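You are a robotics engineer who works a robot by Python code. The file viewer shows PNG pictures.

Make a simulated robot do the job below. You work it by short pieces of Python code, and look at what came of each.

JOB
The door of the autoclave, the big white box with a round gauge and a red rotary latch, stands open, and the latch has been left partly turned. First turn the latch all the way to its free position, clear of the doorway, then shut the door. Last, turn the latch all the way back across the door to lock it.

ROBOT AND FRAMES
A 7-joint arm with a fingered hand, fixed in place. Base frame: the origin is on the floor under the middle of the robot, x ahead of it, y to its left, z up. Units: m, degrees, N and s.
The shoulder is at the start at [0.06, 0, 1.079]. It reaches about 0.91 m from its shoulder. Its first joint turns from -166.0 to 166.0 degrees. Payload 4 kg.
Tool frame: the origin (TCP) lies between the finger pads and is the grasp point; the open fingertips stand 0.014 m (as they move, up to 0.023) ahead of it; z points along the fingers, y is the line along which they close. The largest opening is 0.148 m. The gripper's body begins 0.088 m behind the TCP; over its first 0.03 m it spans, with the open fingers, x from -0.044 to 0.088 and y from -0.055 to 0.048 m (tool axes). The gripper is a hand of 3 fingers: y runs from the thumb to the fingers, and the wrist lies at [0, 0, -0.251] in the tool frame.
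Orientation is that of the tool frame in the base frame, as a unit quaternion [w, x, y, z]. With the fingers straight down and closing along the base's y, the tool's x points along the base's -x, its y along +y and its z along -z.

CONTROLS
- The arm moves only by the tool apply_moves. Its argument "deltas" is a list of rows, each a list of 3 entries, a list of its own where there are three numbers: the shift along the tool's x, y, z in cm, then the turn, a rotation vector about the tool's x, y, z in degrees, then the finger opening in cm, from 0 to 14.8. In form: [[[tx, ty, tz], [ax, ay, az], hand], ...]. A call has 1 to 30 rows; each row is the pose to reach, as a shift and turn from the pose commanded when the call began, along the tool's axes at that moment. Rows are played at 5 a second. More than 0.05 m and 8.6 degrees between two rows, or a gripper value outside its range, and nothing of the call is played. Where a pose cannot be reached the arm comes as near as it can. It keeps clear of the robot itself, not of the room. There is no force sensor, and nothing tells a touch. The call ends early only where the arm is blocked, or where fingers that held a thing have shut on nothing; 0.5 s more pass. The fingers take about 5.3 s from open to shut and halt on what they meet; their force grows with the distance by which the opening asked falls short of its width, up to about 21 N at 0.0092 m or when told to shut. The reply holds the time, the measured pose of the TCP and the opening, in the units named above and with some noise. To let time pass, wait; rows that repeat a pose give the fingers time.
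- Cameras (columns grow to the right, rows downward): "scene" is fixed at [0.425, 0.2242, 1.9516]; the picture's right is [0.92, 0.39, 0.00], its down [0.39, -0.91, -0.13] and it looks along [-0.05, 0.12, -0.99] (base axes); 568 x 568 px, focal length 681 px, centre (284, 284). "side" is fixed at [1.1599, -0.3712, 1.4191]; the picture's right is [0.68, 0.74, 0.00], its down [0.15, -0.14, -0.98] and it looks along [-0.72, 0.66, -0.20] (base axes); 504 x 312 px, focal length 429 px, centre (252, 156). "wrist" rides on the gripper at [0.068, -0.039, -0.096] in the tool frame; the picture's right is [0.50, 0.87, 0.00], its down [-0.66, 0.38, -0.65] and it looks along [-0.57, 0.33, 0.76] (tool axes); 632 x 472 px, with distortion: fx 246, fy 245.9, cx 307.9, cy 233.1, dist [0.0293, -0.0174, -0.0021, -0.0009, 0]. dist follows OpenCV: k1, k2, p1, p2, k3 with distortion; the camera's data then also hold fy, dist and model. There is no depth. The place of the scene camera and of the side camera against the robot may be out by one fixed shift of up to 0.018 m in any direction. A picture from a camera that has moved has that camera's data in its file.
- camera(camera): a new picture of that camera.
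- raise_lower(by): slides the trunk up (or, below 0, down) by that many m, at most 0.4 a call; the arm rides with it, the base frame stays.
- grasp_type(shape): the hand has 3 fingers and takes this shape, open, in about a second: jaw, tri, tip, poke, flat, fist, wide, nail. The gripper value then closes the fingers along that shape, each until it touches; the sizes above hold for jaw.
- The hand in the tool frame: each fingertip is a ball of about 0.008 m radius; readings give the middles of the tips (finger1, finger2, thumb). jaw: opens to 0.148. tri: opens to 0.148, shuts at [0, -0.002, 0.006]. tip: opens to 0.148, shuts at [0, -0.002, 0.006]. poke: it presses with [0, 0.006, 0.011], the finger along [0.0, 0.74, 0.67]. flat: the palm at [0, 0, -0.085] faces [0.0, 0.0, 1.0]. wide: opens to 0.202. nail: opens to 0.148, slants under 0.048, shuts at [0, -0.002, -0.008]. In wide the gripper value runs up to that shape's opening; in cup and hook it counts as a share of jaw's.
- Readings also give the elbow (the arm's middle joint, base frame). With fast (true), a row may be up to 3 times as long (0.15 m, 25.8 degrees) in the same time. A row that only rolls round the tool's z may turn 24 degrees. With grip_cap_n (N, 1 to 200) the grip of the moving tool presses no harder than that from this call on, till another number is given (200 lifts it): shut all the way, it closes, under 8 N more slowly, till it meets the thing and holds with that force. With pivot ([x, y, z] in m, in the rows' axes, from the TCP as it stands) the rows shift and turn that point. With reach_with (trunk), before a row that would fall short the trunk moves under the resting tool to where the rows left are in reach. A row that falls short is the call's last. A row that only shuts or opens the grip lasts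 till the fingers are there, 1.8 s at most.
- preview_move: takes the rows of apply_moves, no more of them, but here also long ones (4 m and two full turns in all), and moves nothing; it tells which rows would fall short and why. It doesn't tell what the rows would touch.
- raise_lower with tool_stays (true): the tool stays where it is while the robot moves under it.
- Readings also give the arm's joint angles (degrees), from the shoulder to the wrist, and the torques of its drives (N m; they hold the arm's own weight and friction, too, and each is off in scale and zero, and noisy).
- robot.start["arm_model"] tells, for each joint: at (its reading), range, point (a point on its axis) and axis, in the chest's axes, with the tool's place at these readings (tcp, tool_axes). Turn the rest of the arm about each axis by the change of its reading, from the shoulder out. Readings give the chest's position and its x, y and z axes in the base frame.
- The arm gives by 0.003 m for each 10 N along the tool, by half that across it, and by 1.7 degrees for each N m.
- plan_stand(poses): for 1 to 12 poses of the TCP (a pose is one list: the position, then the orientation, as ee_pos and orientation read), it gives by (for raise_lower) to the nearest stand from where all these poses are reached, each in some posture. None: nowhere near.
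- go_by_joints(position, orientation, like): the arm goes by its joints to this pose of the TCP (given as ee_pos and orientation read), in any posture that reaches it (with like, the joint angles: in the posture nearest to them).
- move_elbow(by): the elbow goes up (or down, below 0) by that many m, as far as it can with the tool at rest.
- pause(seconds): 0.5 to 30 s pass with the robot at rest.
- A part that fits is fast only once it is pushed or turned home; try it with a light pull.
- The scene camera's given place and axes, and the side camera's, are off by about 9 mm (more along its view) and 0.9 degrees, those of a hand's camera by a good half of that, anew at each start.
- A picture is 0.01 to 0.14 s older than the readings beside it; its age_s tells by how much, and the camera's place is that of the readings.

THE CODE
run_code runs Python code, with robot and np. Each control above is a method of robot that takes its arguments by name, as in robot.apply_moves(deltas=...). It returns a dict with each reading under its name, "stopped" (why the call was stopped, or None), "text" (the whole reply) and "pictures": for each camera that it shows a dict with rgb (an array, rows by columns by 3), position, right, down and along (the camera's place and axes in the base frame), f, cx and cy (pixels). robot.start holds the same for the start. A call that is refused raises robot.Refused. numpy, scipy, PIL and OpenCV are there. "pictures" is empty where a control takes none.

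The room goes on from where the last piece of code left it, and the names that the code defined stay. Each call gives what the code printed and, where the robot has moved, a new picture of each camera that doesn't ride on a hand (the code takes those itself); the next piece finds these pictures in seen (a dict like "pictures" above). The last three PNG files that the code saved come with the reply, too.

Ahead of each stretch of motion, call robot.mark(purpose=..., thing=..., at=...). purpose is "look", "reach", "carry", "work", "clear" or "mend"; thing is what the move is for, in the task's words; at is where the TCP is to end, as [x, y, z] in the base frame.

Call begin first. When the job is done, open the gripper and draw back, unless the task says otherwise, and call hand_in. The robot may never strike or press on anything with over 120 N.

Request:
begin()

```text
The code runs in /workdir/runs/start0.
t: 0.0
ee_pos: [0.1453, 0.3678, 1.272]
orientation: [0.001, 0.0, 1.0, 0.0]
opening: 0.148
shape: jaw
fingertips: [[0.0706, 0.041, 0.0063], [-0.0713, 0.0399, 0.006], [-0.0003, -0.0819, 0.0064]]
joint angles: [-70.0, 6.3, 8.0, 69.7, -0.9, 104.0, -12.2]
joint torques: [0.34, -8.21, -0.33, -6.41, 0.01, -0.05, -0.06]
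elbow: [0.0797, 0.0709, 1.4096]
trunk travel left (down, up): [-0.514, 0.076]
chest position: [-0.0001, 0.0002, 1.0782]
chest axes: [[1.0, 0.0, 0.0], [0.0, 1.0, -0.0001], [0.0, 0.0001, 1.0]]
at 0 s; pictures: scene, side
```

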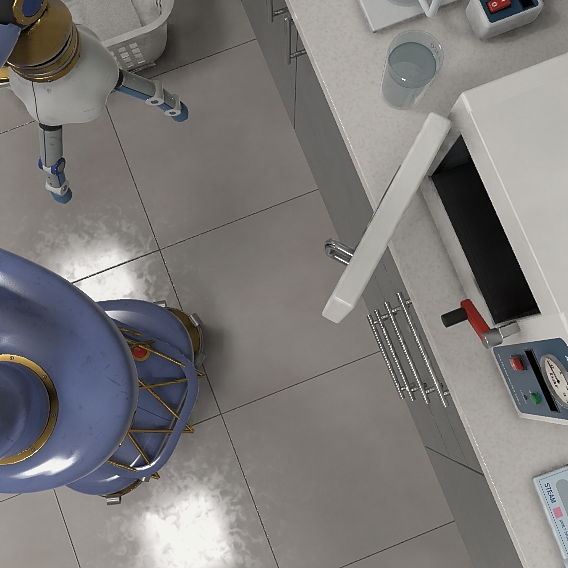

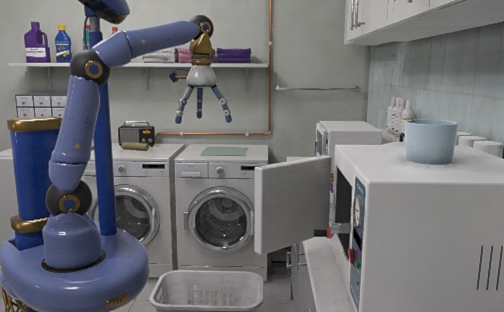

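```python
from PIL import Image
import cv2, json
S=robot.start
print({k:v for k,v in S.items() if k not in('pictures','text')})
P=S['pictures']
for k in P: print(k,{a:b for a,b in P[k].items() if a!='rgb'})
def crop(p,box,s,name):
    im=Image.fromarray(p['rgb']).crop(box); im=im.resize((im.width*s,im.height*s),Image.BICUBIC); im.save(name)
crop(P['scene'],(400,240,568,440),6,'a.png')
crop(P['side'],(240,120,420,312),6,'b.png')
w=robot.camera(camera='wrist')
Image.fromarray(w['pictures']['wrist']['rgb']).save('c.png')
print({a:b for a,b in w['pictures']['wrist'].items() if a!='rgb'})
```

```text
{'stopped': None, 't': 0.0, 'ee_pos': [0.1453, 0.3678, 1.272], 'orientation': [0.001, 0.0, 1.0, 0.0], 'opening': 0.148, 'shape': 'jaw', 'fingertips': [[0.0706, 0.041, 0.0063], [-0.0713, 0.0399, 0.006], [-0.0003, -0.0819, 0.0064]], 'joint angles': [-70.0, 6.3, 8.0, 69.7, -0.9, 104.0, -12.2], 'joint torques': [0.34, -8.21, -0.33, -6.41, 0.01, -0.05, -0.06], 'elbow': [0.0797, 0.0709, 1.4096], 'trunk travel left (down, up)': [-0.514, 0.076], 'chest position': [-0.0001, 0.0002, 1.0782], 'chest axes': [[1.0, 0.0, 0.0], [0.0, 1.0, -0.0001], [0.0, 0.0001, 1.0]], 'arm_model': {'at': [-69.97, 6.32, 8.05, 69.69, -0.9, 104.05, -12.24], 'range': [[-164.0, 164.0], [-84.0, 118.0], [-147.0, 147.0], [2.0, 147.0], [-164.0, 164.0], [-115.0, 115.0], [-172.0, 172.0]], 'point': [[0.06, -0.0001, -0.1617], [0.06, -0.0002, 0.0002], [0.0638, 0.0103, 0.1006], [0.0802, 0.0701, 0.3308], [0.1002, 0.1594, 0.3913], [0.1455, 0.3679, 0.4448], [0.1455, 0.3679, 0.3748]], 'axis': [[0.0, 0.0001, -1.0], [-0.9395, 0.3425, 0.0001], [0.0377, 0.1032, 0.9939], [-0.9779, 0.2084, 0.0155], [0.2058, 0.9479, 0.243], [-0.9772, 0.2121, 0.0002], [-0.0002, 0.0003, -1.0]], 'slides': [False, False, False, False, False, False, False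], 'tcp': [0.1454, 0.3679, 0.1941], 'tool_axes': [[-1.0, 0.0002, 0.0002], [0.0002, 1.0, 0.0003], [-0.0002, 0.0003, -1.0]]}}
scene {'position': array([0.425 , 0.2242, 1.9516]), 'right': array([0.9199, 0.3922, 0.    ]), 'down': array([ 0.3887, -0.9117, -0.1329]), 'along': array([-0.0521,  0.1223, -0.9911]), 'f': 681.2, 'cx': 284.0, 'cy': 284.0, 'age_s': 0.033}
wrist {'position': array([0.0773, 0.3297, 1.3699]), 'right': array([-4.995e-01,  8.663e-01, -6.000e-04]), 'down': array([0.6552, 0.3782, 0.6539]), 'along': array([ 0.5667,  0.3263, -0.7565]), 'f': 246.0, 'cx': 307.9, 'cy': 233.1, 'fy': 245.9, 'dist': array([ 0.0293, -0.0174, -0.0021, -0.0009,  0.    ]), 'model': 'radial', 'age_s': 0.021}
side {'position': array([ 1.1599, -0.3712,  1.4191]), 'right': array([0.6752, 0.7377, 0.    ]), 'down': array([ 0.1487, -0.1361, -0.9795]), 'along': array([-0.7225,  0.6613, -0.2015]), 'f': 428.6, 'cx': 252.0, 'cy': 156.0, 'age_s': 0.037}
{'position': array([0.0773, 0.3297, 1.3699]), 'right': array([-4.995e-01,  8.663e-01, -6.000e-04]), 'down': array([0.6552, 0.3782, 0.6539]), 'along': array([ 0.5667,  0.3263, -0.7565]), 'f': 246.0, 'cx': 307.9, 'cy': 233.1, 'fy': 245.9, 'dist': array([ 0.0293, -0.0174, -0.0021, -0.0009,  0.    ]), 'model': 'radial', 'age_s': 0.021}
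at 0 s; pictures: a.png, b.png, c.png
```

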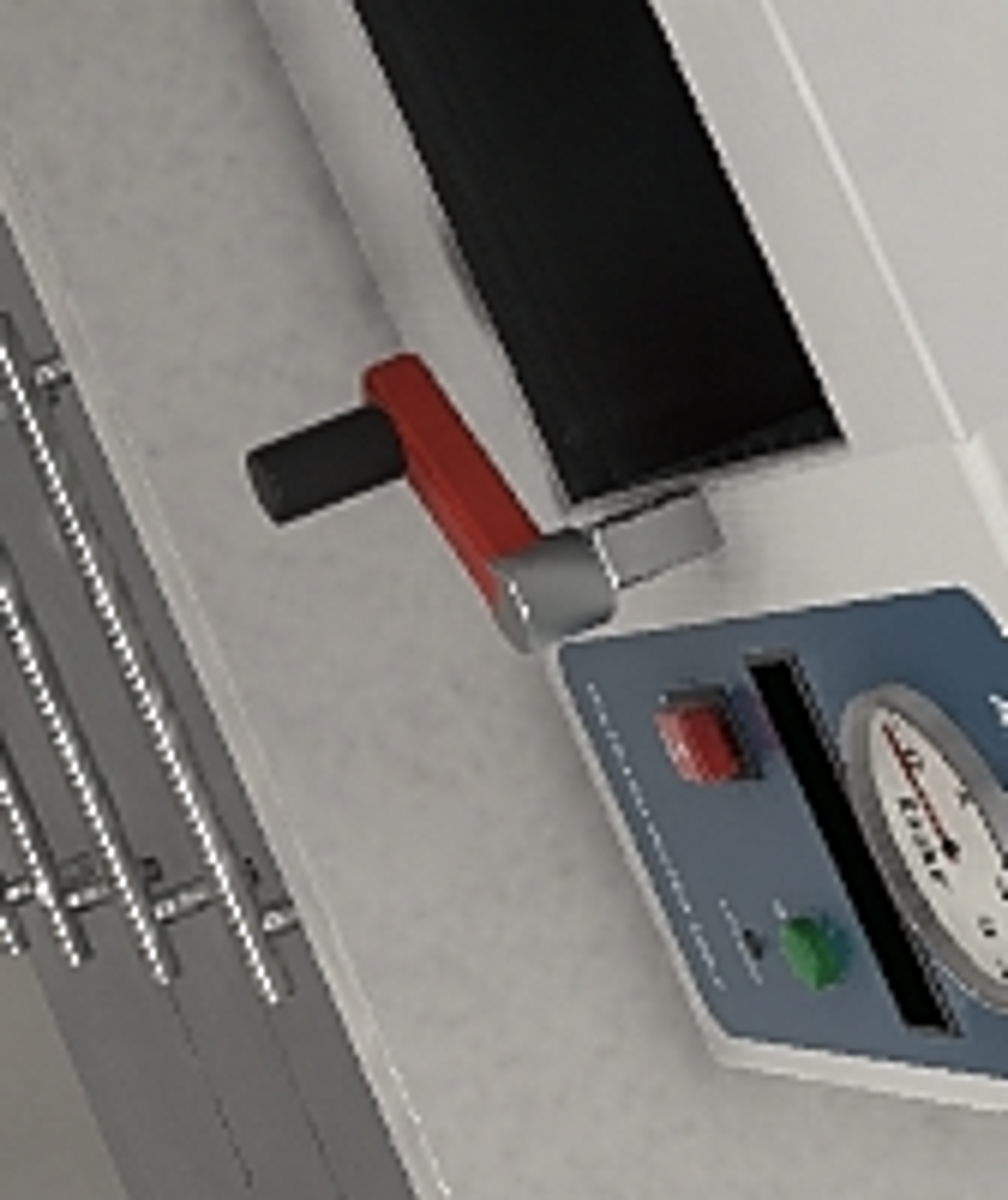

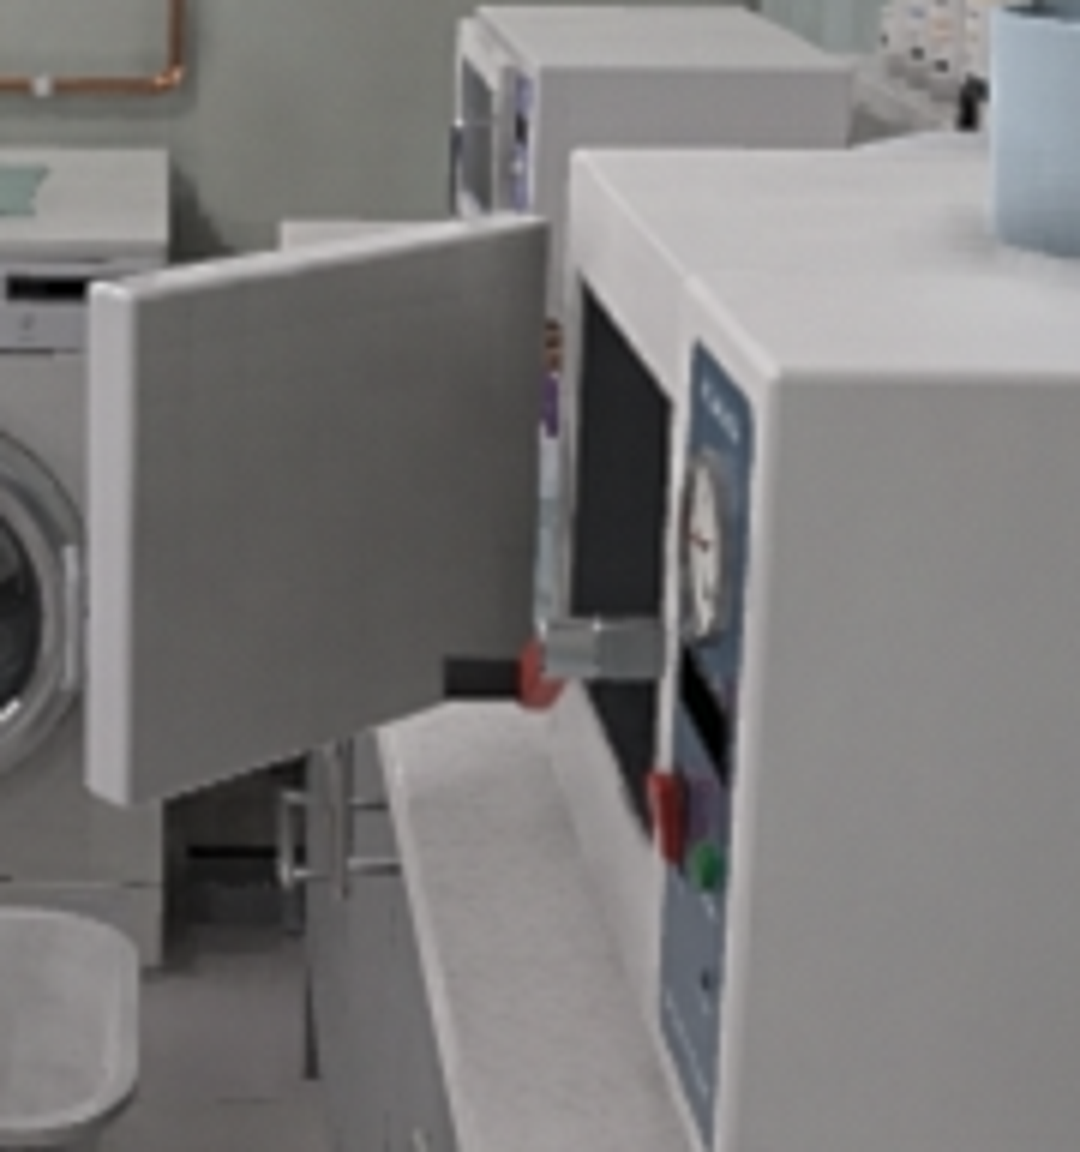

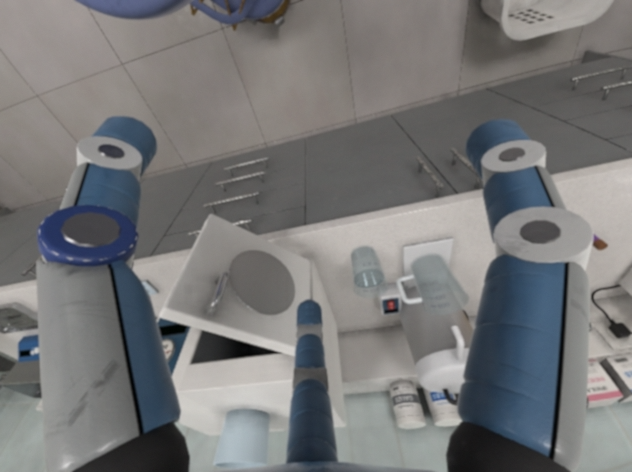

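```python
np.set_printoptions(precision=4,suppress=True)
W0=w['pictures']['wrist']
def ray(p,uv):
    if 'dist' in p:
        K=np.array([[p['f'],0,p['cx']],[0,p['fy'],p['cy']],[0,0,1]])
        x,y=cv2.undistortPoints(np.array([[uv]],float),K,np.array(p['dist']))[0,0]
    else: x,y=(uv[0]-p['cx'])/p['f'],(uv[1]-p['cy'])/p['f']
    d=np.array(p['along'])+x*np.array(p['right'])+y*np.array(p['down'])
    return np.array(p['position']),d/np.linalg.norm(d)
def tri(*obs):
    A=np.zeros((3,3));b=np.zeros(3);R=[ray(p,uv) for p,uv in obs]
    for o,d in R:
        M=np.eye(3)-np.outer(d,d);A+=M;b+=M@o
    X=np.linalg.solve(A,b)
    return X,[round(float(np.linalg.norm(np.cross(X-o,d))),4) for o,d in R]
def proj(p,X):
    v=np.array(X)-p['position'];c=np.array([v@p['right'],v@p['down'],v@p['along']])
    if 'dist' in p:
        K=np.array([[p['f'],0,p['cx']],[0,p['fy'],p['cy']],[0,0,1]])
        return cv2.projectPoints(c.reshape(1,1,3),np.zeros(3),np.zeros(3),K,np.array(p['dist']))[0][0,0]
    return np.array([p['cx']+p['f']*c[0]/c[2],p['cy']+p['f']*c[1]/c[2]])
sc,sd=P['scene'],P['side']
A=lambda x,y:(sc,(400+x/6,240+y/6))
B=lambda x,y:(sd,(240+x/6,120+y/6))
print('knob tip',tri(A(262,488),B(445,680)))
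print('knob base',tri(A(392,438),B(522,680)))
print('hub front',tri(A(508,606),B(543,648)))
print('hub base',tri(A(712,517),B(665,648)))
print('red button',tri(A(690,745),B(660,815)))
print('green button',tri(A(803,952),B(700,865)))
print('doorway top right',tri(A(843,440),B(672,400)))
print('gauge c',tri(A(948,850),B(703,542)))
crop(sc,(300,70,500,340),5,'a.png')
im=Image.fromarray(W0['rgb']).crop((130,190,370,450)).rotate(180).resize((1200,1300),Image.BICUBIC);im.save('c.png')
for t in S['fingertips']:
    X=np.array(S['ee_pos'])+np.array(t)*[-1,1,-1];print(X,proj(sc,X),proj(sd,X),proj(W0,X))
```

```text
knob tip (array([0.5831, 0.364 , 1.0519]), [0.0114, 0.0114])
knob base (array([0.6044, 0.3849, 1.053 ]), [0.0123, 0.0123])
hub front (array([0.6342, 0.3562, 1.0818]), [0.0117, 0.0117])
hub base (array([0.6653, 0.3896, 1.0829]), [0.0135, 0.0135])
red button (array([0.6921, 0.3499, 1.0391]), [0.0124, 0.0124])
green button (array([0.7294, 0.3172, 1.0442]), [0.0118, 0.0118])
doorway top right (array([0.6576, 0.3959, 1.1731]), [0.0125, 0.0125])
gauge c (array([0.7124, 0.3353, 1.1473]), [0.0119, 0.0119])
[0.0747 0.4088 1.2657] [47.8271 82.3639] [201.3322 118.2306] [476.376  136.5007]
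[0.2166 0.4077 1.266 ] [169.5695 133.7822] [230.2389 122.3692] [305.2617 304.1267]
[0.1456 0.2859 1.2656] [ 58.0762 212.4977] [180.4252 123.8436] [133.8503 136.1507]
at 0 s; pictures: a.png, c.png
```

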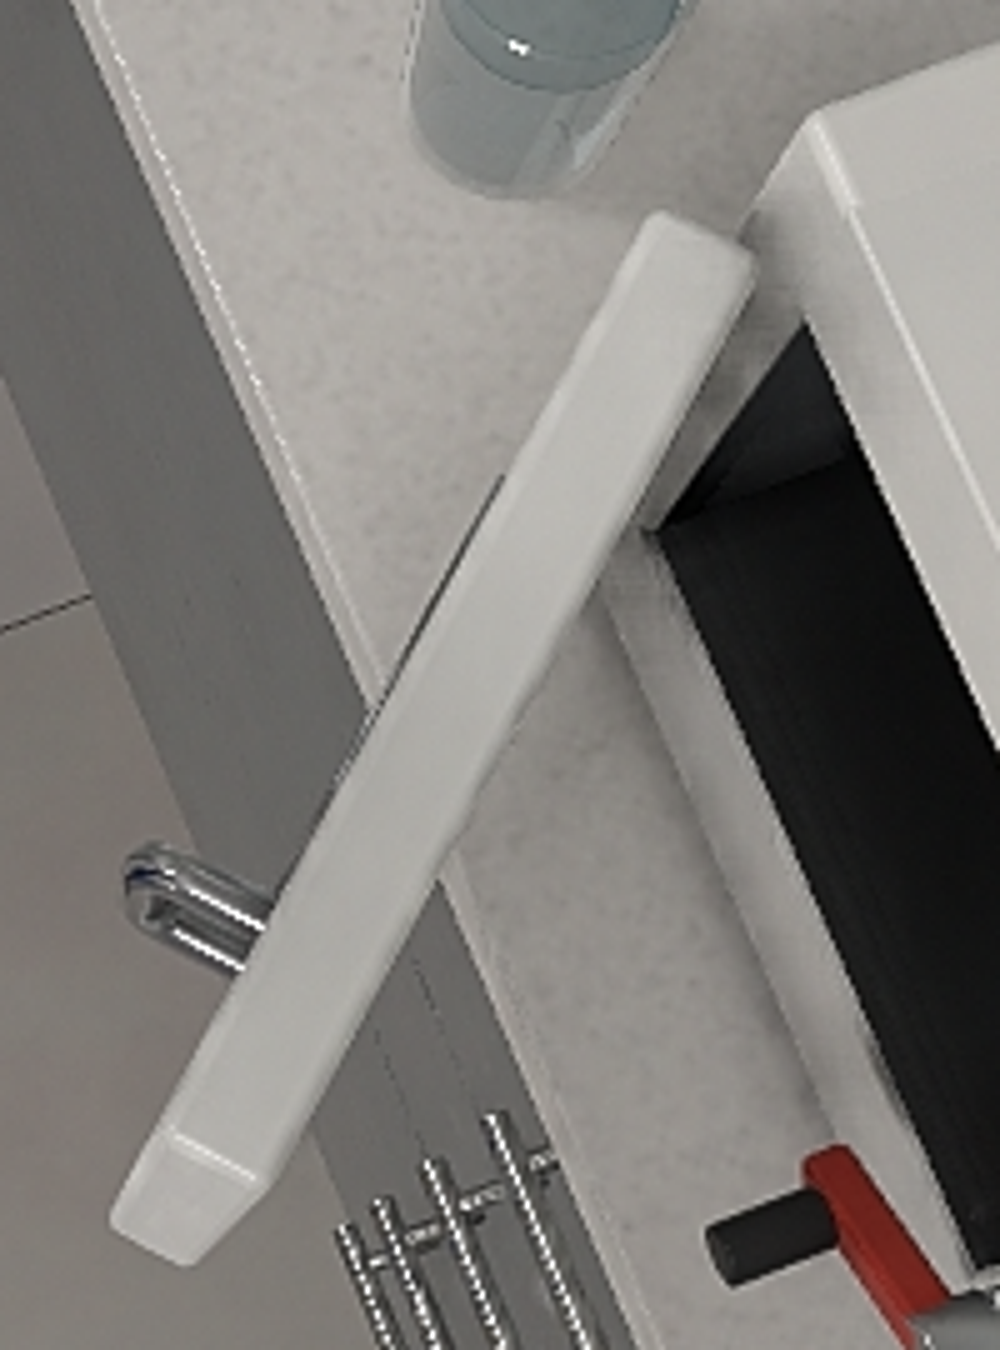

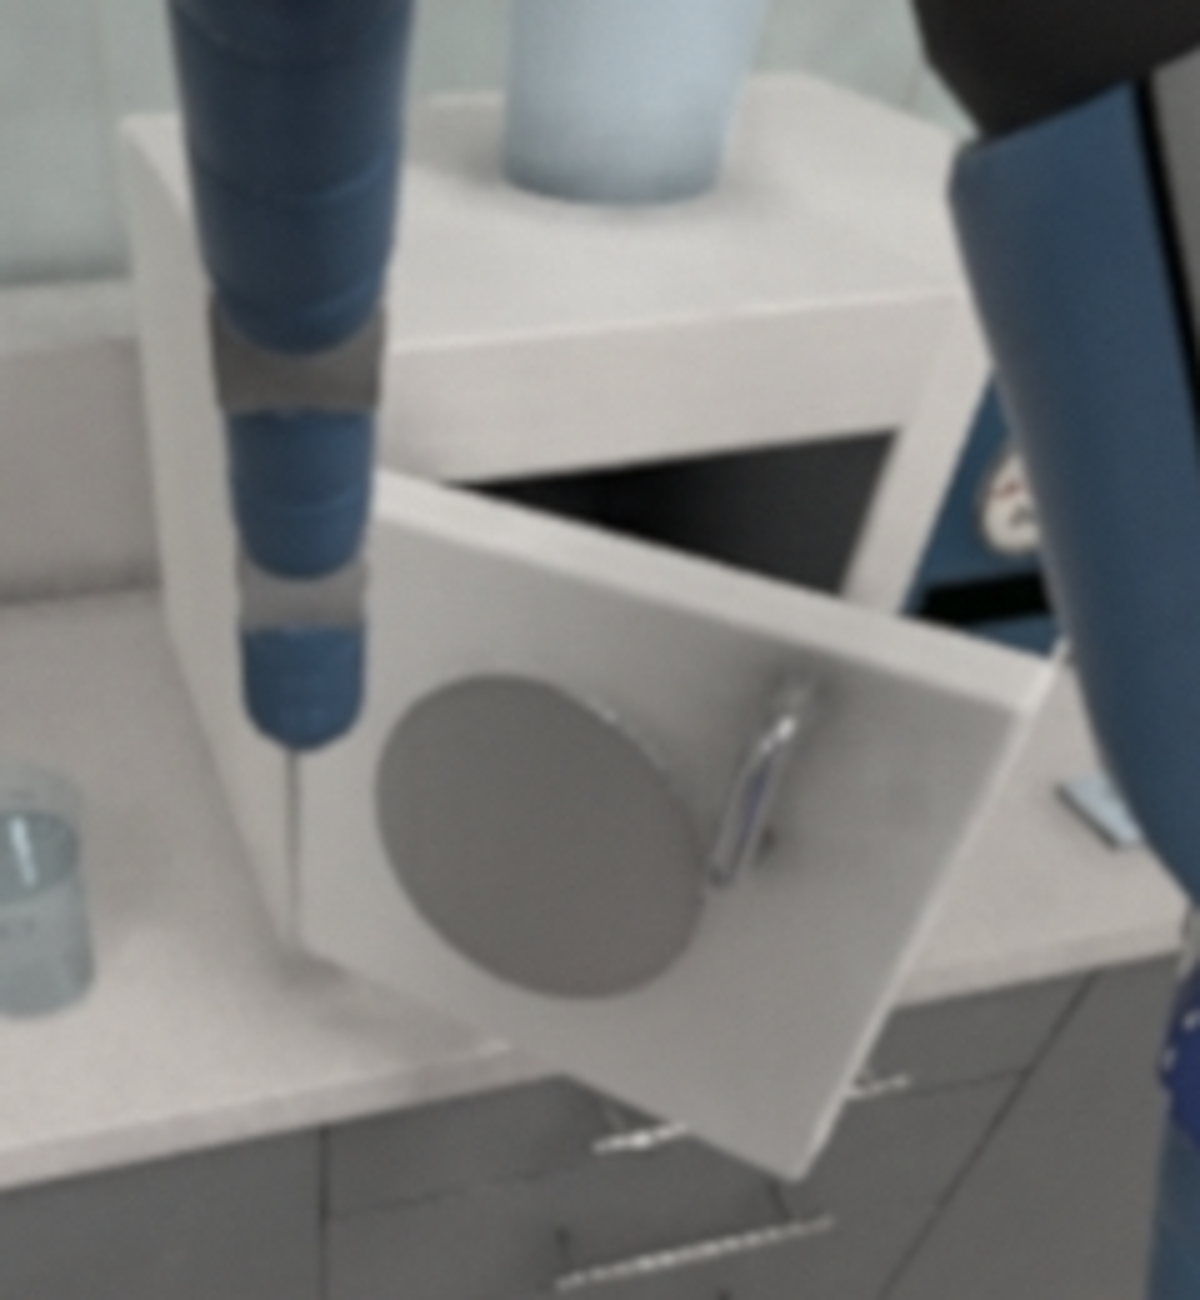

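```python
def avg(cam,n=6):
    L=[robot.camera(camera=cam)['pictures'][cam] for _ in range(n)]
    p=dict(L[-1]);p['rgb']=np.mean([l['rgb'] for l in L],0).round().astype(np.uint8);return p
sc=avg('scene');sd=avg('side');W0=avg('wrist')
crop(sc,(0,20,210,220),5,'a.png')
crop(sd,(150,10,260,135),9,'b.png')
crop(sd,(245,135,385,312),7,'c.png')
```

```text
at 0 s; pictures: a.png, b.png, c.png
```

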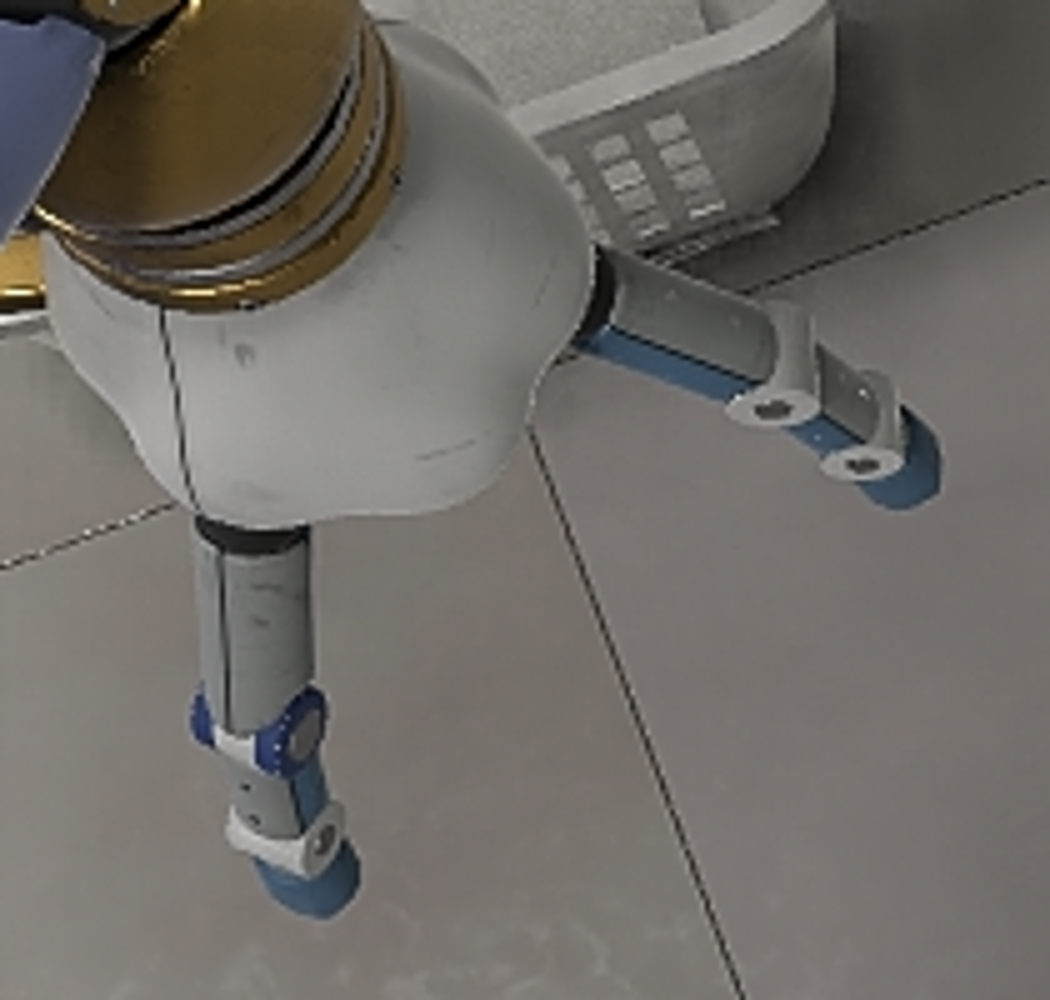

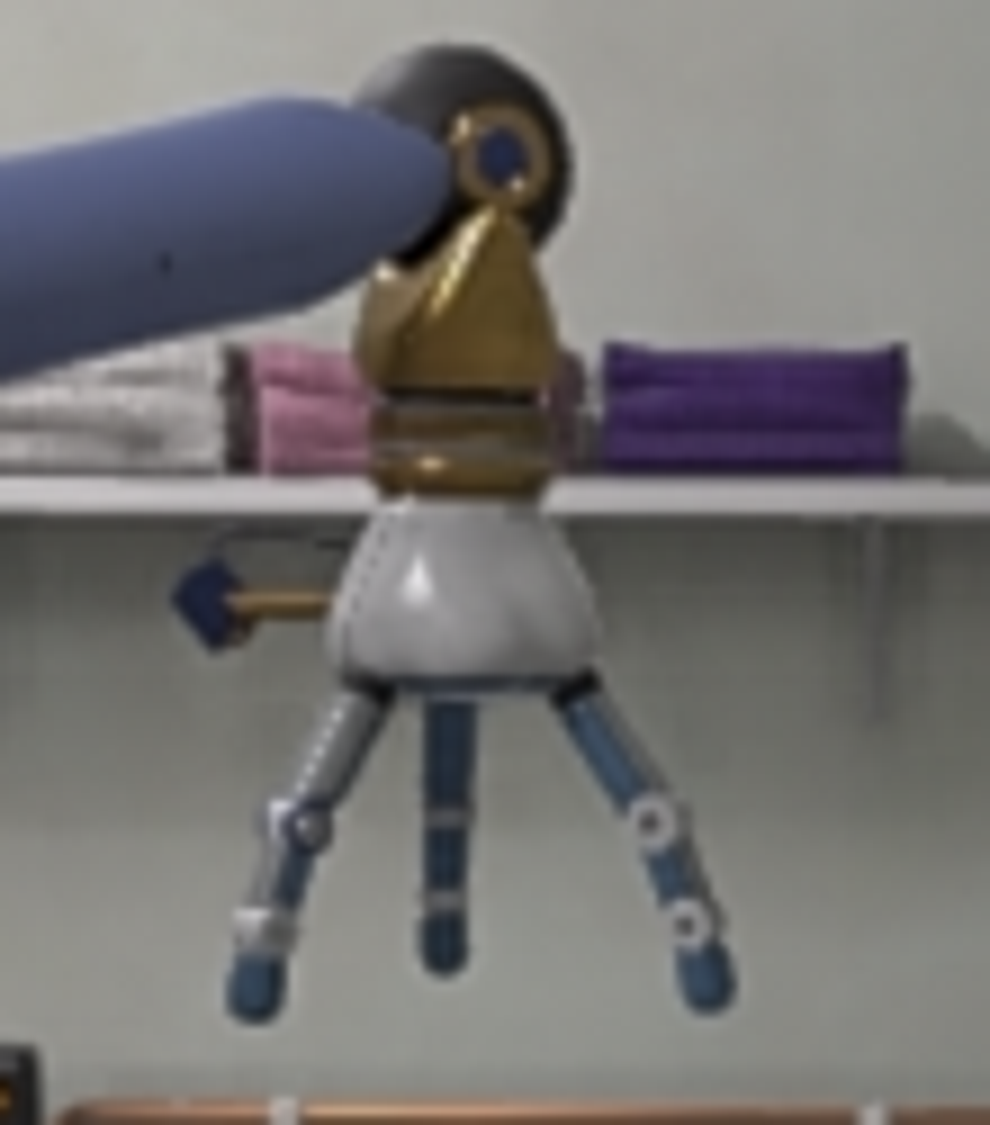

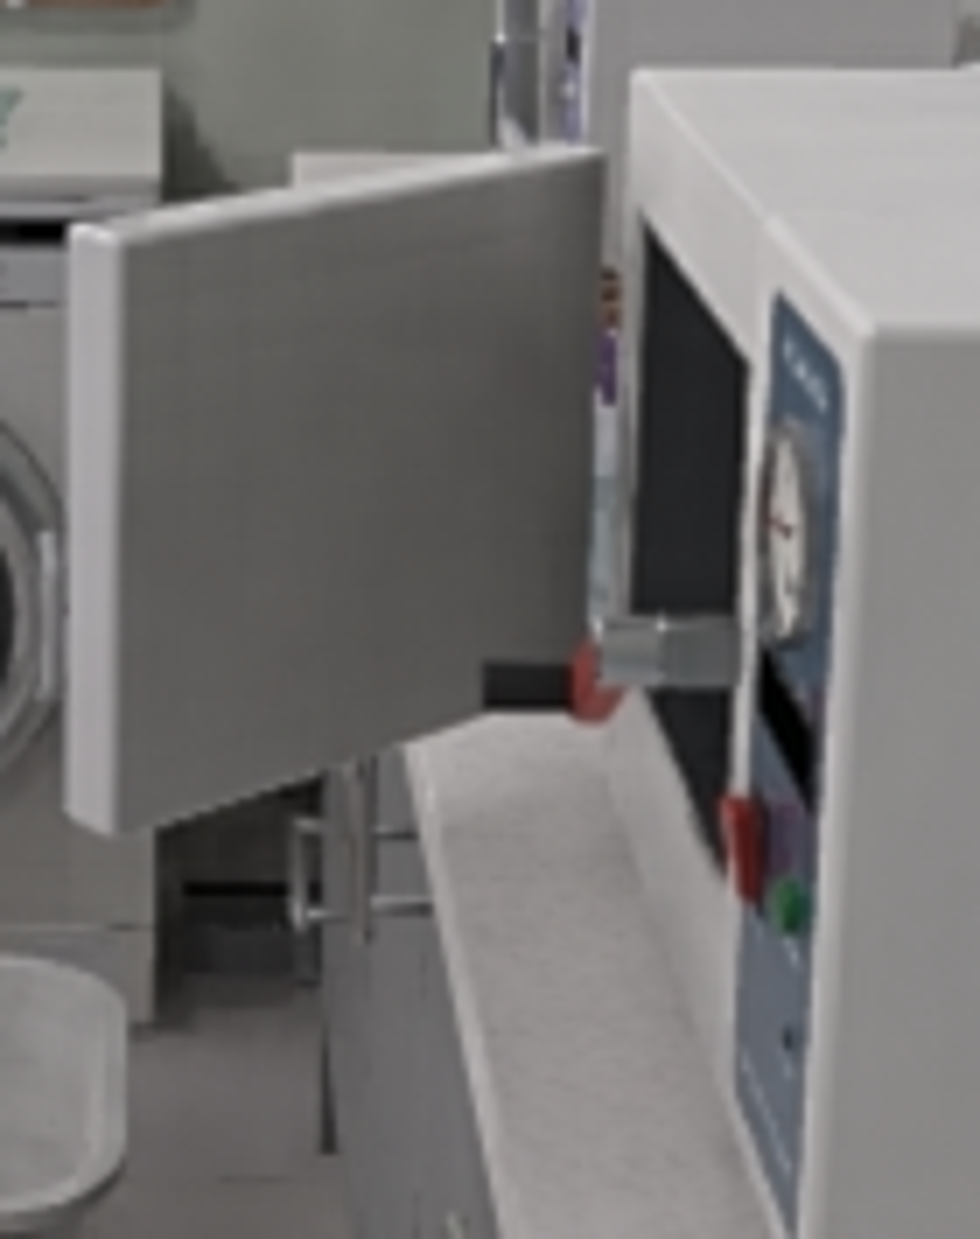

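```python
from scipy.optimize import least_squares
from scipy.spatial.transform import Rotation as Rot, Slerp
def Rq(q): return Rot.from_quat([q[1],q[2],q[3],q[0]]).as_matrix()
def qR(R): q=Rot.from_matrix(R).as_quat(); return [float(q[3]),float(q[0]),float(q[1]),float(q[2])]
def adj(p,d):
    # d: shift(3) and turn(3) in the camera's own axes
    M=np.array([p['right'],p['down'],p['along']]).T
    M2=M@Rot.from_rotvec(d[3:]).as_matrix()
    q=dict(p);q['position']=np.array(p['position'])+M@d[:3];q['right'],q['down'],q['along']=M2.T;return q
def tips(r): return [np.array(r['ee_pos'])+Rq(r['orientation'])@np.array(t) for t in r['fingertips']]
T0=tips(S)
# autoclave frame: origin hub base on the front face; u right, n into the box, z up
g0=dict(ox=.665,oy=.39,oz=1.08,yaw=.73,hubL=.046,kt=.08,kb=.05,ku=-.04,kz=-.03,dl=-.23,dr=-.02,dt=.09,db=-.09,
 hu=-.25,hn=-.003,ang=.9,L=.24,th=.022,zt=.11,zb=-.11,bl=-.26,bt=.14,gu=.07,gz=.06,gn=-.005,ru=.05,rz=-.04,rn=-.008,eu=.1,ez=-.04,en=-.005)
def frame(g):
    n=np.array([np.cos(g['yaw']),np.sin(g['yaw']),0]);u=np.array([n[1],-n[0],0]);return np.array([g['ox'],g['oy'],g['oz']]),u,n,np.array([0,0,1.])
def pts(g):
    O,u,n,z=frame(g);F=lambda a,b,c:O+a*u+b*n+c*z
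    du=np.cos(g['ang'])*u-np.sin(g['ang'])*n;dn=np.sin(g['ang'])*u+np.cos(g['ang'])*n
    H=F(g['hu'],g['hn'],0);D=lambda a,b,c:H+a*du+b*dn+c*z
    return dict(hubb=F(0,0,0),hubf=F(0,-g['hubL'],0),kt=F(g['ku'],-g['kt'],g['kz']),kb=F(g['ku'],-g['kb'],g['kz']),
     wtl=F(g['dl'],0,g['dt']),wtr=F(g['dr'],0,g['dt']),wbl=F(g['dl'],0,g['db']),wbr=F(g['dr'],0,g['db']),btl=F(g['bl'],0,g['bt']),
     tof=D(g['L'],-g['th'],g['zt']),tif=D(g['L'],0,g['zt']),bof=D(g['L'],-g['th'],g['zb']),bif=D(g['L'],0,g['zb']),tih=D(0,0,g['zt']),toh=D(0,-g['th'],g['zt']),boh=D(0,-g['th'],g['zb']),
     gauge=F(g['gu'],g['gn'],g['gz']),red=F(g['ru'],g['rn'],g['rz']),green=F(g['eu'],g['en'],g['ez']),
     f1=T0[0],f2=T0[1],th=T0[2],wr=np.array(S['ee_pos'])+[0,0,.251])
OB=[('scene',sc,k,v,1) for k,v in dict(f2=(181,114),th=(63.4,196),tof=(333.6,296),tif=(353.6,307.4),bof=(321.4,315.6),bif=(338.4,324),tih=(451.6,121),toh=(430.4,111),wtl=(461.2,134),wtr=(540.5,313.3),wbl=(431,176),wbr=(495.3,323.8),btl=(462.4,92.4),kt=A(262,488)[1],kb=A(392,438)[1],hubf=A(508,606)[1],hubb=A(712,517)[1],red=A(690,745)[1],green=A(803,952)[1],gauge=A(948,850)[1]).items()]
C=lambda x,y:(245+x/7,135+y/7)
OB+=[('side',sd,k,v,.7) for k,v in dict(th=(178.2,120.9),f1=(199.2,115.9),f2=(228.8,119.8),wr=(201.1,27.4),tof=(255.3,167.3),tif=(262.4,169),bof=(254.3,251.4),bif=(261.7,255),tih=(331.3,156.4),wtl=(337.1,166.1),wtr=(351.9,186.7),wbr=(349,261),btl=(335.4,145),kt=C(484,687),kb=C(572,687),hubf=C(598,650),hubb=C(735,652),red=C(735,848),green=C(783,908),gauge=C(786,528)).items()]
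OB+=[('wrist',W0,k,v,s) for k,(v,s) in dict(f2=((309.4,311),2),th=((128,143),4),f1=((495,145),4),tof=((165.6,307.6),1),tif=((159,317.6),1),bof=((211,213.4),1),wtr=((190.6,363.6),1),boh=((370-300/5,450-950/5),1.5)).items()]
CI={'scene':0,'side':1,'wrist':2}
def fit(OB,g0,ptsf):
    keys=list(g0)
    def res(x):
        g=dict(zip(keys,x[18:]));Q=ptsf(g);r=[]
        for c,p,k,v,s in OB: r+=list((proj(adj(p,x[6*CI[c]:6*CI[c]+6]),Q[k] if isinstance(k,str) else k)-v)/s)
        r+=list(x[:18]/np.array(([.011,.011,.013]+[.012]*3)*2+[.003,.003,.005]+[.007]*3))
        r+=list((x[18:]-np.array(list(g0.values())))/.5)
        return np.array(r)
    s=least_squares(res,np.r_[np.zeros(18),list(g0.values())],x_scale=.01)
    sg=np.sqrt(np.diag(np.linalg.inv(s.jac.T@s.jac)))
    return s,dict(zip(keys,s.x[18:])),dict(zip(keys,sg[18:]))
s,g,sg=fit(OB,g0,pts)
print(s.x[:18].reshape(3,6));print({k:(round(g[k],4),round(sg[k],4)) for k in g})
for i,o in enumerate(OB):print(o[0],o[2],(s.fun[2*i:2*i+2]*o[4]).round(1),end='; ')
print(pts(g))
```

```text
[[-0.0138  0.0149  0.0293  0.0031 -0.0016 -0.0038]
 [-0.0059  0.0144  0.0006  0.0058  0.0085 -0.001 ]
 [-0.0031 -0.0042  0.0054 -0.0021  0.0053 -0.0011]]
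{'ox': (np.float64(0.6594), np.float64(0.0028)), 'oy': (np.float64(0.3814), np.float64(0.0024)), 'oz': (np.float64(1.0699), np.float64(0.0027)), 'yaw': (np.float64(0.7776), np.float64(0.0057)), 'hubL': (np.float64(0.0452), np.float64(0.0012)), 'kt': (np.float64(0.076), np.float64(0.0012)), 'kb': (np.float64(0.0464), np.float64(0.0012)), 'ku': (np.float64(-0.0399), np.float64(0.0013)), 'kz': (np.float64(-0.0286), np.float64(0.0017)), 'dl': (np.float64(-0.2348), np.float64(0.0019)), 'dr': (np.float64(-0.0104), np.float64(0.0012)), 'dt': (np.float64(0.0878), np.float64(0.0016)), 'db': (np.float64(-0.0808), np.float64(0.002)), 'hu': (np.float64(-0.2479), np.float64(0.002)), 'hn': (np.float64(-0.0128), np.float64(0.0011)), 'ang': (np.float64(0.8598), np.float64(0.0054)), 'L': (np.float64(0.2418), np.float64(0.0017)), 'th': (np.float64(0.0264), np.float64(0.0009)), 'zt': (np.float64(0.1079), np.float64(0.0018)), 'zb': (np.float64(-0.1073), np.float64(0.0019)), 'bl': (np.float64(-0.266), np.float64(0.0023)), 'bt': (np.float64(0.1373), np.float64(0.0024)), 'gu': (np.float64(0.0702), np.float64(0.0014)), 'gz': (np.float64(0.0634), np.float64(0.0019)), 'gn': (np.float64(-0.0042), np.float64(0.0013)), 'ru': (np.float64(0.0454), np.float64(0.0015)), 'rz': (np.float64(-0.0445), np.float64(0.0019)), 'rn': (np.float64(-0.0081), np.float64(0.0013)), 'eu': (np.float64(0.0943), np.float64(0.0016)), 'ez': (np.float64(-0.0405), np.float64(0.0019)), 'en': (np.float64(-0.0042), np.float64(0.0013))}
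scene f2 [-0.7  0.3]; scene th [ 0.5 -0.4]; scene tof [-0.9  0.7]; scene tif [0.5 0.6]; scene bof [ 0.7 -1. ]; scene bif [ 0.3 -0.6]; scene tih [-0.3  0.2]; scene toh [ 0.1 -0.2]; scene wtl [ 0.5 -0.1]; scene wtr [ 0.2 -0.5]; scene wbl [-0.   0.2]; scene wbr [-0.4  0.6]; scene btl [-0.3  0.1]; scene kt [ 0.5 -0.1]; scene kb [-0.1 -0. ]; scene hubf [ 0.1 -0.8]; scene hubb [-0.7  0.9]; scene red [-0.2  0.1]; scene green [ 0.1 -0.1]; scene gauge [ 0.3 -0.1]; side th [0.6 0.2]; side f1 [0.4 0.1]; side f2 [-0.1 -0.1]; side wr [-0.4 -0.1]; side tof [-0.3 -0.2]; side tif [-0.4  0.1]; side bof [0.4 0. ]; side bif [-0.3 -0. ]; side tih [0.1 0.3]; side wtl [-0.5 -1. ]; side wtr [0.3 1. ]; side wbr [-0.4 -0.2]; side btl [ 0.3 -0.1]; side kt [-0.4 -0.1]; side kb [0.1 0.2]; side hubf [-0.3 -0.1]; side hubb [ 1.1 -0. ]; side red [ 0.2 -0.1]; side green [-0.1  0. ]; side gauge [-0.3  0.1]; wrist f2 [-1.4  0.7]; wrist th [ 2.  -2.7]; wrist f1 [-3.5 -3.5]; wrist tof [-0.9  0.9]; wrist tif [ 0.7 -0.4]; wrist bof [ 0.8 -0.2]; wrist wtr [ 0.1 -0.1]; wrist boh [0.3 0.1]; {'hubb': array([0.6594, 0.3814, 1.0699]), 'hubf': array([0.6272, 0.3496, 1.0699]), 'kt': array([0.5773, 0.3565, 1.0413]), 'kb': array([0.5984, 0.3773, 1.0413]), 'wtl': array([0.4947, 0.5487, 1.1577]), 'wtr': array([0.6522, 0.3887, 1.1577]), 'wbl': array([0.4947, 0.5487, 0.989 ]), 'wbr': array([0.6522, 0.3887, 0.989 ]), 'btl': array([0.4728, 0.5709, 1.2072]), 'tof': array([0.4302, 0.3103, 1.1778]), 'tif': array([0.4565, 0.3081, 1.1778]), 'bof': array([0.4302, 0.3103, 0.9625]), 'bif': array([0.4565, 0.3081, 0.9625]), 'tih': array([0.4763, 0.549 , 1.1778]), 'toh': array([0.45  , 0.5512, 1.1778]), 'boh': array([0.45  , 0.5512, 0.9625]), 'gauge': array([0.7057, 0.3284, 1.1332]), 'red': array([0.6855, 0.3433, 1.0253]), 'green': array([0.7226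, 0.3112, 1.0293]), 'f1': array([0.0747, 0.4088, 1.2656]), 'f2': array([0.2166, 0.4077, 1.2661]), 'th': array([0.1456, 0.2859, 1.2656]), 'wr': array([0.1453, 0.3678, 1.523 ])}
at 0 s; pictures: none, as the robot has not moved
```

```python
CAL=s.x[:18].reshape(3,6).copy()
O,U,N,Z=frame(g)
def F(a,b,c): return O+a*U+b*N+c*Z
def toF(X): v=np.array(X)-O; return np.array([v@U,v@N,v@Z])
def cal(p,c): return adj(p,CAL[CI[c]])
def onz(p,uv,z): o,d=ray(p,uv); return o+d*(z-o[2])/d[2]
scC,sdC,wC=cal(sc,'scene'),cal(sd,'side'),cal(W0,'wrist')
for z in(.9,.92,.933):
    print(z,'counter edge',toF(onz(scC,(375,208),z)),toF(onz(scC,(471,440),z)),toF(onz(sdC,C(495,1230),z)),toF(onz(sdC,C(410,760),z)))
print('handle top',tri((scC,(330,243)),(wC,(370-765/5,450-752/5))),'bottom',tri((scC,(329.5,252)),(wC,(370-722/5,450-880/5))))
def Rtool(cam_deg,tilt,tilt_dir):
    # tool z into the box; the wrist leans by tilt towards tilt_dir (front view: 0 right, 90 up); camera at cam_deg
    e=lambda a:np.cos(np.radians(a))*U+np.sin(np.radians(a))*Z
    x=e(cam_deg-30);R=np.array([x,np.cross(N,x),N]).T
    ax=np.cross(N,-e(tilt_dir));return Rot.from_rotvec(ax*np.radians(tilt)).as_matrix()@R
R=Rtool(270,0,0);print('cam dir',toF(O+R@[.068,-.039,0]))
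def spheres(op):
    L=[];rt=.008+op/2
    for a in(30,150,270):
        c,s_=np.cos(np.radians(a)),np.sin(np.radians(a));k=op/.148
        J=[(.036,-.088),(.042+.02*k,-.04),(.024+.051*k,-.012),(rt,.006)]
        for i in range(3):
            for t in(0,.5): r,z=np.array(J[i])*(1-t)+np.array(J[i+1])*t;L.append((r*c,r*s_,z,.011))
        L.append((rt*c,rt*s_,.006,.008))
    L+=[(0,0,-.11,.052),(0,0,-.15,.036),(0,0,-.2,.036),(0,0,-.251,.042),(.072,-.042,-.105,.022)]
    return np.array(L)
def boxd(p,lo,hi): q=np.maximum(np.array(lo)-p,p-np.array(hi)); return np.linalg.norm(np.maximum(q,0),axis=-1)+np.minimum(q.max(-1),0)
HG=np.array([-.258,-.0214])
def clear(p,R,op,ang):
    Sx=spheres(op);X=(p+Sx[:,:3]@R.T-O)@np.array([U,N,Z]).T;r=Sx[:,3]
    du=np.array([np.cos(ang),-np.sin(ang)]);dn=np.array([np.sin(ang),np.cos(ang)])
    D=np.c_[(X[:,:2]-HG)@du,(X[:,:2]-HG)@dn,X[:,2]]
    return np.array([(boxd(D,[0,-.0135,-.108],[.243,.0135,.108])-r).min(),(boxd(D,[.165,-.055,-.06],[.181,0,.06])-r).min(),(boxd(X,[-.27,0,-.14],[.14,.35,.14])-r).min(),(boxd(X,[-2,-.1,-1],[2,.5,-.135])-r).min()])
CMD=[np.array(S['ee_pos']),Rq(S['orientation'])]
def rows(path):
    p0,R0=CMD
    return [[(R0.T@(p-p0)*100).tolist(),np.degrees(Rot.from_matrix(R0.T@R).as_rotvec()).tolist(),float(o*100)] for p,R,o in path]
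def steps(path):
    q=[(CMD[0],CMD[1],0)]+list(path)
    return max(np.linalg.norm(a[0]-b[0]) for a,b in zip(q,q[1:])),max(np.degrees(Rot.from_matrix(a[1].T@b[1]).magnitude()) for a,b in zip(q,q[1:]))
def play(path,**k):
    r=robot.apply_moves(deltas=rows(path),**k)
    if r['stopped']: print('STOPPED',r['text']);CMD[:]=[np.array(r['ee_pos']),Rq(r['orientation'])]
    else: CMD[:]=[path[-1][0],path[-1][1]]
    show(r,path[-1]);return r
def show(r,aim):
    print('t',r['t'],'pos(u,n,z)',toF(r['ee_pos']),'err mm',(toF(r['ee_pos'])-toF(aim[0]))*1000,'rot err',np.array([U,N,Z])@np.degrees(Rot.from_matrix(Rq(r['orientation'])@aim[1].T).as_rotvec()))
    print(' open',r['opening'],r['fingertips'],'\n q',r['joint angles'],'tau',r['joint torques'],'elbow',r['elbow'])
def bez(Pn,t):
    Pn=[np.array(p,float) for p in Pn]
    while len(Pn)>1:Pn=[a*(1-t)+b*t for a,b in zip(Pn,Pn[1:])]
    return Pn[0]
K=F(g['ku'],-.063,g['kz'])
for camd in(270,90):
    Rg=Rtool(camd,14,10);pg=K-Rg[:,2]*.006;pre=pg-Rg[:,2]*.06
    sl=Slerp([0,1],Rot.from_matrix([CMD[1],Rg]))
    ts=np.linspace(0,1,25)[1:];ease=lambda t:.5*t+.5*(3*t*t-2*t**3)
    path=[(bez([CMD[0],[.33,.28,1.30],pre-Rg[:,2]*.12+[0,0,.05],pre],ease(t)),sl(ease(t)).as_matrix(),.148+(.05-.148)*t) for t in ts]
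    print(camd,pg,pre,steps(path),np.min([clear(*a,g['ang']) for a in path],0),clear(pg,Rg,.04,g['ang']))
    print(robot.preview_move(deltas=rows(path))['text'])
```

```text
0.9 counter edge [-0.2375 -0.0715 -0.1699] [ 0.1361 -0.0725 -0.1699] [ 0.0486 -0.076  -0.1699] [-0.3153 -0.0751 -0.1699]
0.92 counter edge [-0.2338 -0.0758 -0.1499] [ 0.1325 -0.0769 -0.1499] [ 0.0819 -0.08   -0.1499] [-0.2675 -0.0791 -0.1499]
0.933 counter edge [-0.2314 -0.0787 -0.1369] [ 0.1302 -0.0797 -0.1369] [ 0.1036 -0.0826 -0.1369] [-0.2365 -0.0818 -0.1369]
handle top (array([0.4039, 0.3681, 1.1601]), [0.0001, 0.0001]) bottom (array([0.4068, 0.3684, 1.1111]), [0.0004, 0.0004])
cam dir [-0.0002 -0.     -0.0784]
270 [0.5834 0.3605 1.0415] [0.5519 0.3095 1.0441] (np.float64(0.02873146568212687), np.float64(4.734134232508685)) [0.0122 0.0733 0.1071 0.0825] [0.0278 0.0707 0.0498 0.0572]
every row is in reach
fingertips at the last pose, as now bent (base frame): [[0.493, 0.351, 1.003], [0.557, 0.318, 1.126], [0.614, 0.276, 1.002]]
90 [0.5834 0.3605 1.0415] [0.5519 0.3095 1.0441] (np.float64(0.02873146568212687), np.float64(8.316689880501855)) [0.0159 0.073  0.1057 0.0678] [0.0278 0.0715 0.0486 0.0508]
every row is in reach
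fingertips at the last pose, as now bent (base frame): [[0.616, 0.279, 1.084], [0.552, 0.312, 0.962], [0.495, 0.354, 1.085]]
at 0 s; pictures: scene, side
```

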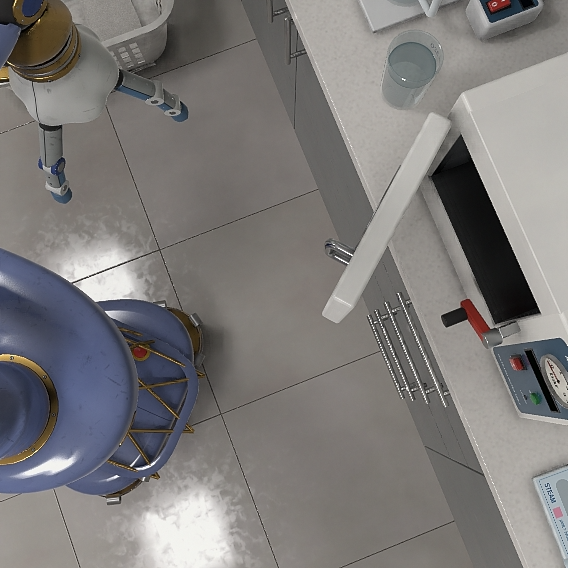

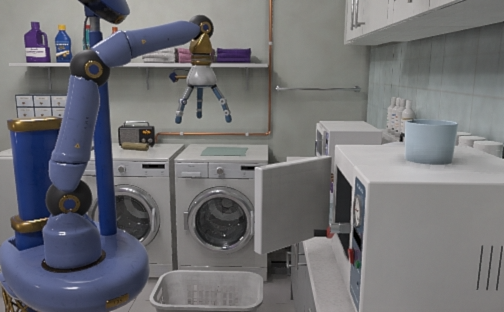

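```python
AM=S['arm_model']
def fk(q,chest=np.array(S['chest position'])):
    R=np.eye(3);t=np.zeros(3);PP=[];AX=[]
    for i in range(7):
        p=R@np.array(AM['point'][i])+t;a=R@np.array(AM['axis'][i]);PP.append(p+chest);AX.append(a)
        Ri=Rot.from_rotvec(a/np.linalg.norm(a)*np.radians(q[i]-AM['at'][i])).as_matrix()
        R=Ri@R;t=Ri@(t-p)+p
    return R@np.array(AM['tcp'])+t+chest,R@np.array(AM['tool_axes']).T,np.array(PP),np.array(AX)
def jac(q):
    p,R,PP,AX=fk(q);return np.r_[np.cross(AX,p-PP).T,AX.T]
def ik(q,p,R):
    q=np.array(q,float)
    for _ in range(40):
        p1,R1,_,_=fk(q);e=np.r_[p-p1,Rot.from_matrix(R@R1.T).as_rotvec()];J=jac(q)
        q+=np.degrees(J.T@np.linalg.solve(J@J.T+1e-4*np.eye(6),e*.5))
    return q
def about(p,R,deg,c=None):
    # counter-clockwise as seen from the front
    c=O if c is None else c
    M=Rot.from_rotvec(-N*np.radians(deg)).as_matrix();return c+M@(p-c),M@R
for camd in(270,210,90):
    Rg=Rtool(camd,14,10);pg=K-Rg[:,2]*.006;pre=pg-Rg[:,2]*.055
    sl=Slerp([0,1],Rot.from_matrix([CMD[1],Rg]))
    path=[(bez([CMD[0],[.30,.24,1.28],pre-Rg[:,2]*.15+[0.02,0,.05],pre],ease(t)),sl(ease(t)).as_matrix(),.148+(.05-.148)*min(1,t*1.3)) for t in ts]
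    print(camd,steps(path),np.min([clear(*a,g['ang']) for a in path],0))
    R2=Rtool(camd,8,135);p2=F(0,-.069,-.049)
    rest=[(pg,Rg,.05)]+[(*about(pg,Rg,a),.02) for a in(30,60)]+[(F(-.05,-.27,0),Rtool(camd,10,90),.02),(F(-.14,-.22,0),Rtool(camd,25,170),.02),(F(-.05,-.045,0),Rtool(camd,5,90),.02),(p2,R2,.02)]+[(*about(p2,R2,a),.02) for a in(-45,-95)]
    q=S['joint angles']
    for i,a in enumerate(path+rest):
        q=ik(q,a[0],a[1])
        if i%4==3 or i>=24:print(i,q.round(),fk(q)[2][3])
    print(robot.preview_move(deltas=rows(path[1::2]+rest))['text'])
```

```text
270 (np.float64(0.029365675959940236), np.float64(4.734134232508685)) [0.0265 0.072  0.1023 0.0812]
3 [-65.  -6.   3.  85.  -4.  91. -24.] [0.0584 0.0019 1.417 ]
7 [-61. -19.  -7. 106.  -6.  67. -41.] [ 0.0285 -0.0669  1.4088]
11 [-65. -24. -27. 124.  -1.  33. -65.] [ 0.031  -0.1021  1.4   ]
15 [-106.  -33.  -75.  134.    3.   -1.  -94.] [ 0.1435 -0.1581  1.3659]
19 [-129.  -58.  -98.  131.  -14.  -20. -107.] [ 0.2701 -0.2019  1.2508]
23 [-137.  -77. -102.  123.  -29.  -25. -112.] [ 0.3271 -0.1967  1.1461]
24 [-147.  -78. -103.  114.  -27.  -25. -112.] [ 0.3564 -0.1503  1.143 ]
25 [-151.  -63. -113.  114.  -29.  -28. -125.] [ 0.3433 -0.1205  1.2192]
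26 [-158.  -49. -126.  114.  -27.  -32. -141.] [ 0.3204 -0.0718  1.2825]
27 [-117.  -46.  -91.  156.   -8.  -47. -103.] [ 0.2035 -0.1972  1.3132]
28 [-183.  -44. -109.  146.   38. -102. -102.] [0.2994 0.0458 1.3134]
29 [-162.  -54. -116.  116.   -6.  -45. -103.] [ 0.3376 -0.055   1.2641]
30 [-159.  -58. -120.  119.  -10.  -51. -104.] [ 0.3478 -0.0758  1.2397]
31 [-152.  -70. -105.  120.   -1.  -43.  -81.] [ 0.3589 -0.1162  1.1869]
32 [-148.  -86.  -90.  119.   10.  -36.  -59.] [ 0.3641 -0.1465  1.1039]
would fall short: row 16, 17, 18 (row 16: joint 4 at its end (1 is at the shoulder); short by 0.053 m and 15.0 degrees; another posture of the arm reaches the last pose; with reach_with the robot looks for a place from which the rows are in reach)
fingertips at the last pose, as now bent (base frame): [[0.557, 0.399, 1.148], [0.642, 0.32, 1.066], [0.539, 0.398, 1.007]]
210 (np.float64(0.029365675959940236), np.float64(4.789382778424682)) [0.0236 0.0718 0.1009 0.0658]
3 [-64.  -7.   2.  86.   1.  90. -22.] [ 0.0581 -0.0013  1.417 ]
7 [-58. -17. -12. 104.   7.  69. -37.] [ 0.0306 -0.0608  1.4102]
11 [-61. -18. -34. 120.  26.  44. -65.] [ 0.0405 -0.0782  1.4073]
15 [ -86.    9.  -82.  128.   91.   57. -126.] [0.1002 0.0569 1.4097]
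19 [ -59.   34.  -58.  127.  125.   82. -140.] [0.1924 0.1593 1.3462]
23 [ -54.   45.  -46.  123.  144.   89. -143.] [0.2302 0.1904 1.3006]
24 [ -55.   48.  -43.  114.  148.   82. -140.] [0.2326 0.2047 1.2856]
25 [ -61.   52.  -53.  114.  147.   78. -161.] [0.219  0.2288 1.2707]
26 [ -67.   57.  -63.  114.  149.   74. -182.] [0.2012 0.2559 1.2493]
27 [ -81.   14.  -69.  156.  145.   72. -158.] [0.1082 0.0902 1.4012]
28 [-116.   29.  -54.  146.  227.   58. -177.] [0.0091 0.1751 1.3637]
29 [ -69.   42.  -48.  116.  162.   62. -142.] [0.1734 0.219  1.3103]
30 [ -65.   49.  -47.  119.  168.   68. -143.] [0.1993 0.232  1.2818]
31 [ -55.   38.  -33.  120.  159.   62. -107.] [0.2073 0.1786 1.3254]
32 [-42.  31. -20. 119. 150.  61. -61.] [0.2179 0.1281 1.349 ]
would fall short: row 16, 17, 18 (row 16: joint 4 at its end (1 is at the shoulder); short by 0.052 m and 15.0 degrees; another posture of the arm reaches the last pose; with reach_with the robot looks for a place from which the rows are in reach)
fingertips at the last pose, as now bent (base frame): [[0.62, 0.347, 1.14], [0.602, 0.346, 0.999], [0.517, 0.425, 1.081]]
90 (np.float64(0.029365675959940236), np.float64(8.316689880501855)) [0.0288 0.0718 0.1009 0.0658]
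3 [-59.  -3.  -2.  82.  13.  96. -17.] [0.0707 0.016  1.4164]
7 [-47.  -6. -17.  96.  31.  88. -26.] [ 0.0695 -0.0057  1.4168]
11 [-36.   5. -30. 107.  56.  84. -37.] [0.119  0.0202 1.4112]
15 [-28.  20. -31. 115.  84.  84. -40.] [0.197  0.0509 1.3837]
19 [-27.  30. -25. 121. 113.  81. -39.] [0.2441 0.0764 1.352 ]
23 [-30.  35. -17. 123. 137.  77. -37.] [0.2567 0.1027 1.334 ]
24 [-33.  39. -15. 114. 141.  71. -35.] [0.2658 0.1223 1.3178]
25 [-39.  39. -23. 114. 140.  66. -59.] [0.2537 0.1374 1.3197]
26 [-46.  39. -32. 114. 143.  60. -84.] [0.2379 0.155  1.3212]
27 [-41.   6. -26. 156. 147.  66. -48.] [0.1227 0.0332 1.4095]
28 [-70.  18.  -4. 146. 228.  73. -72.] [0.1106 0.1284 1.3876]
29 [-42.  32. -13. 116. 162.  56. -44.] [0.2227 0.1339 1.3434]
30 [-39.  38. -15. 119. 166.  63. -46.] [0.2483 0.1405 1.3221]
31 [-29.  33.  -1. 120. 160.  56.  -5.] [0.2475 0.1028 1.3408]
32 [-15.  30.  13. 119. 150.  54.  45.] [0.2506 0.0606 1.3515]
would fall short: row 16, 17, 19 (row 16: joint 4 at its end (1 is at the shoulder); short by 0.052 m and 16.0 degrees; another posture of the arm reaches the last pose; with reach_with the robot looks for a place from which the rows are in reach)
fingertips at the last pose, as now bent (base frame): [[0.602, 0.346, 0.999], [0.517, 0.425, 1.081], [0.62, 0.347, 1.14]]
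at 0 s; pictures: scene, side
```

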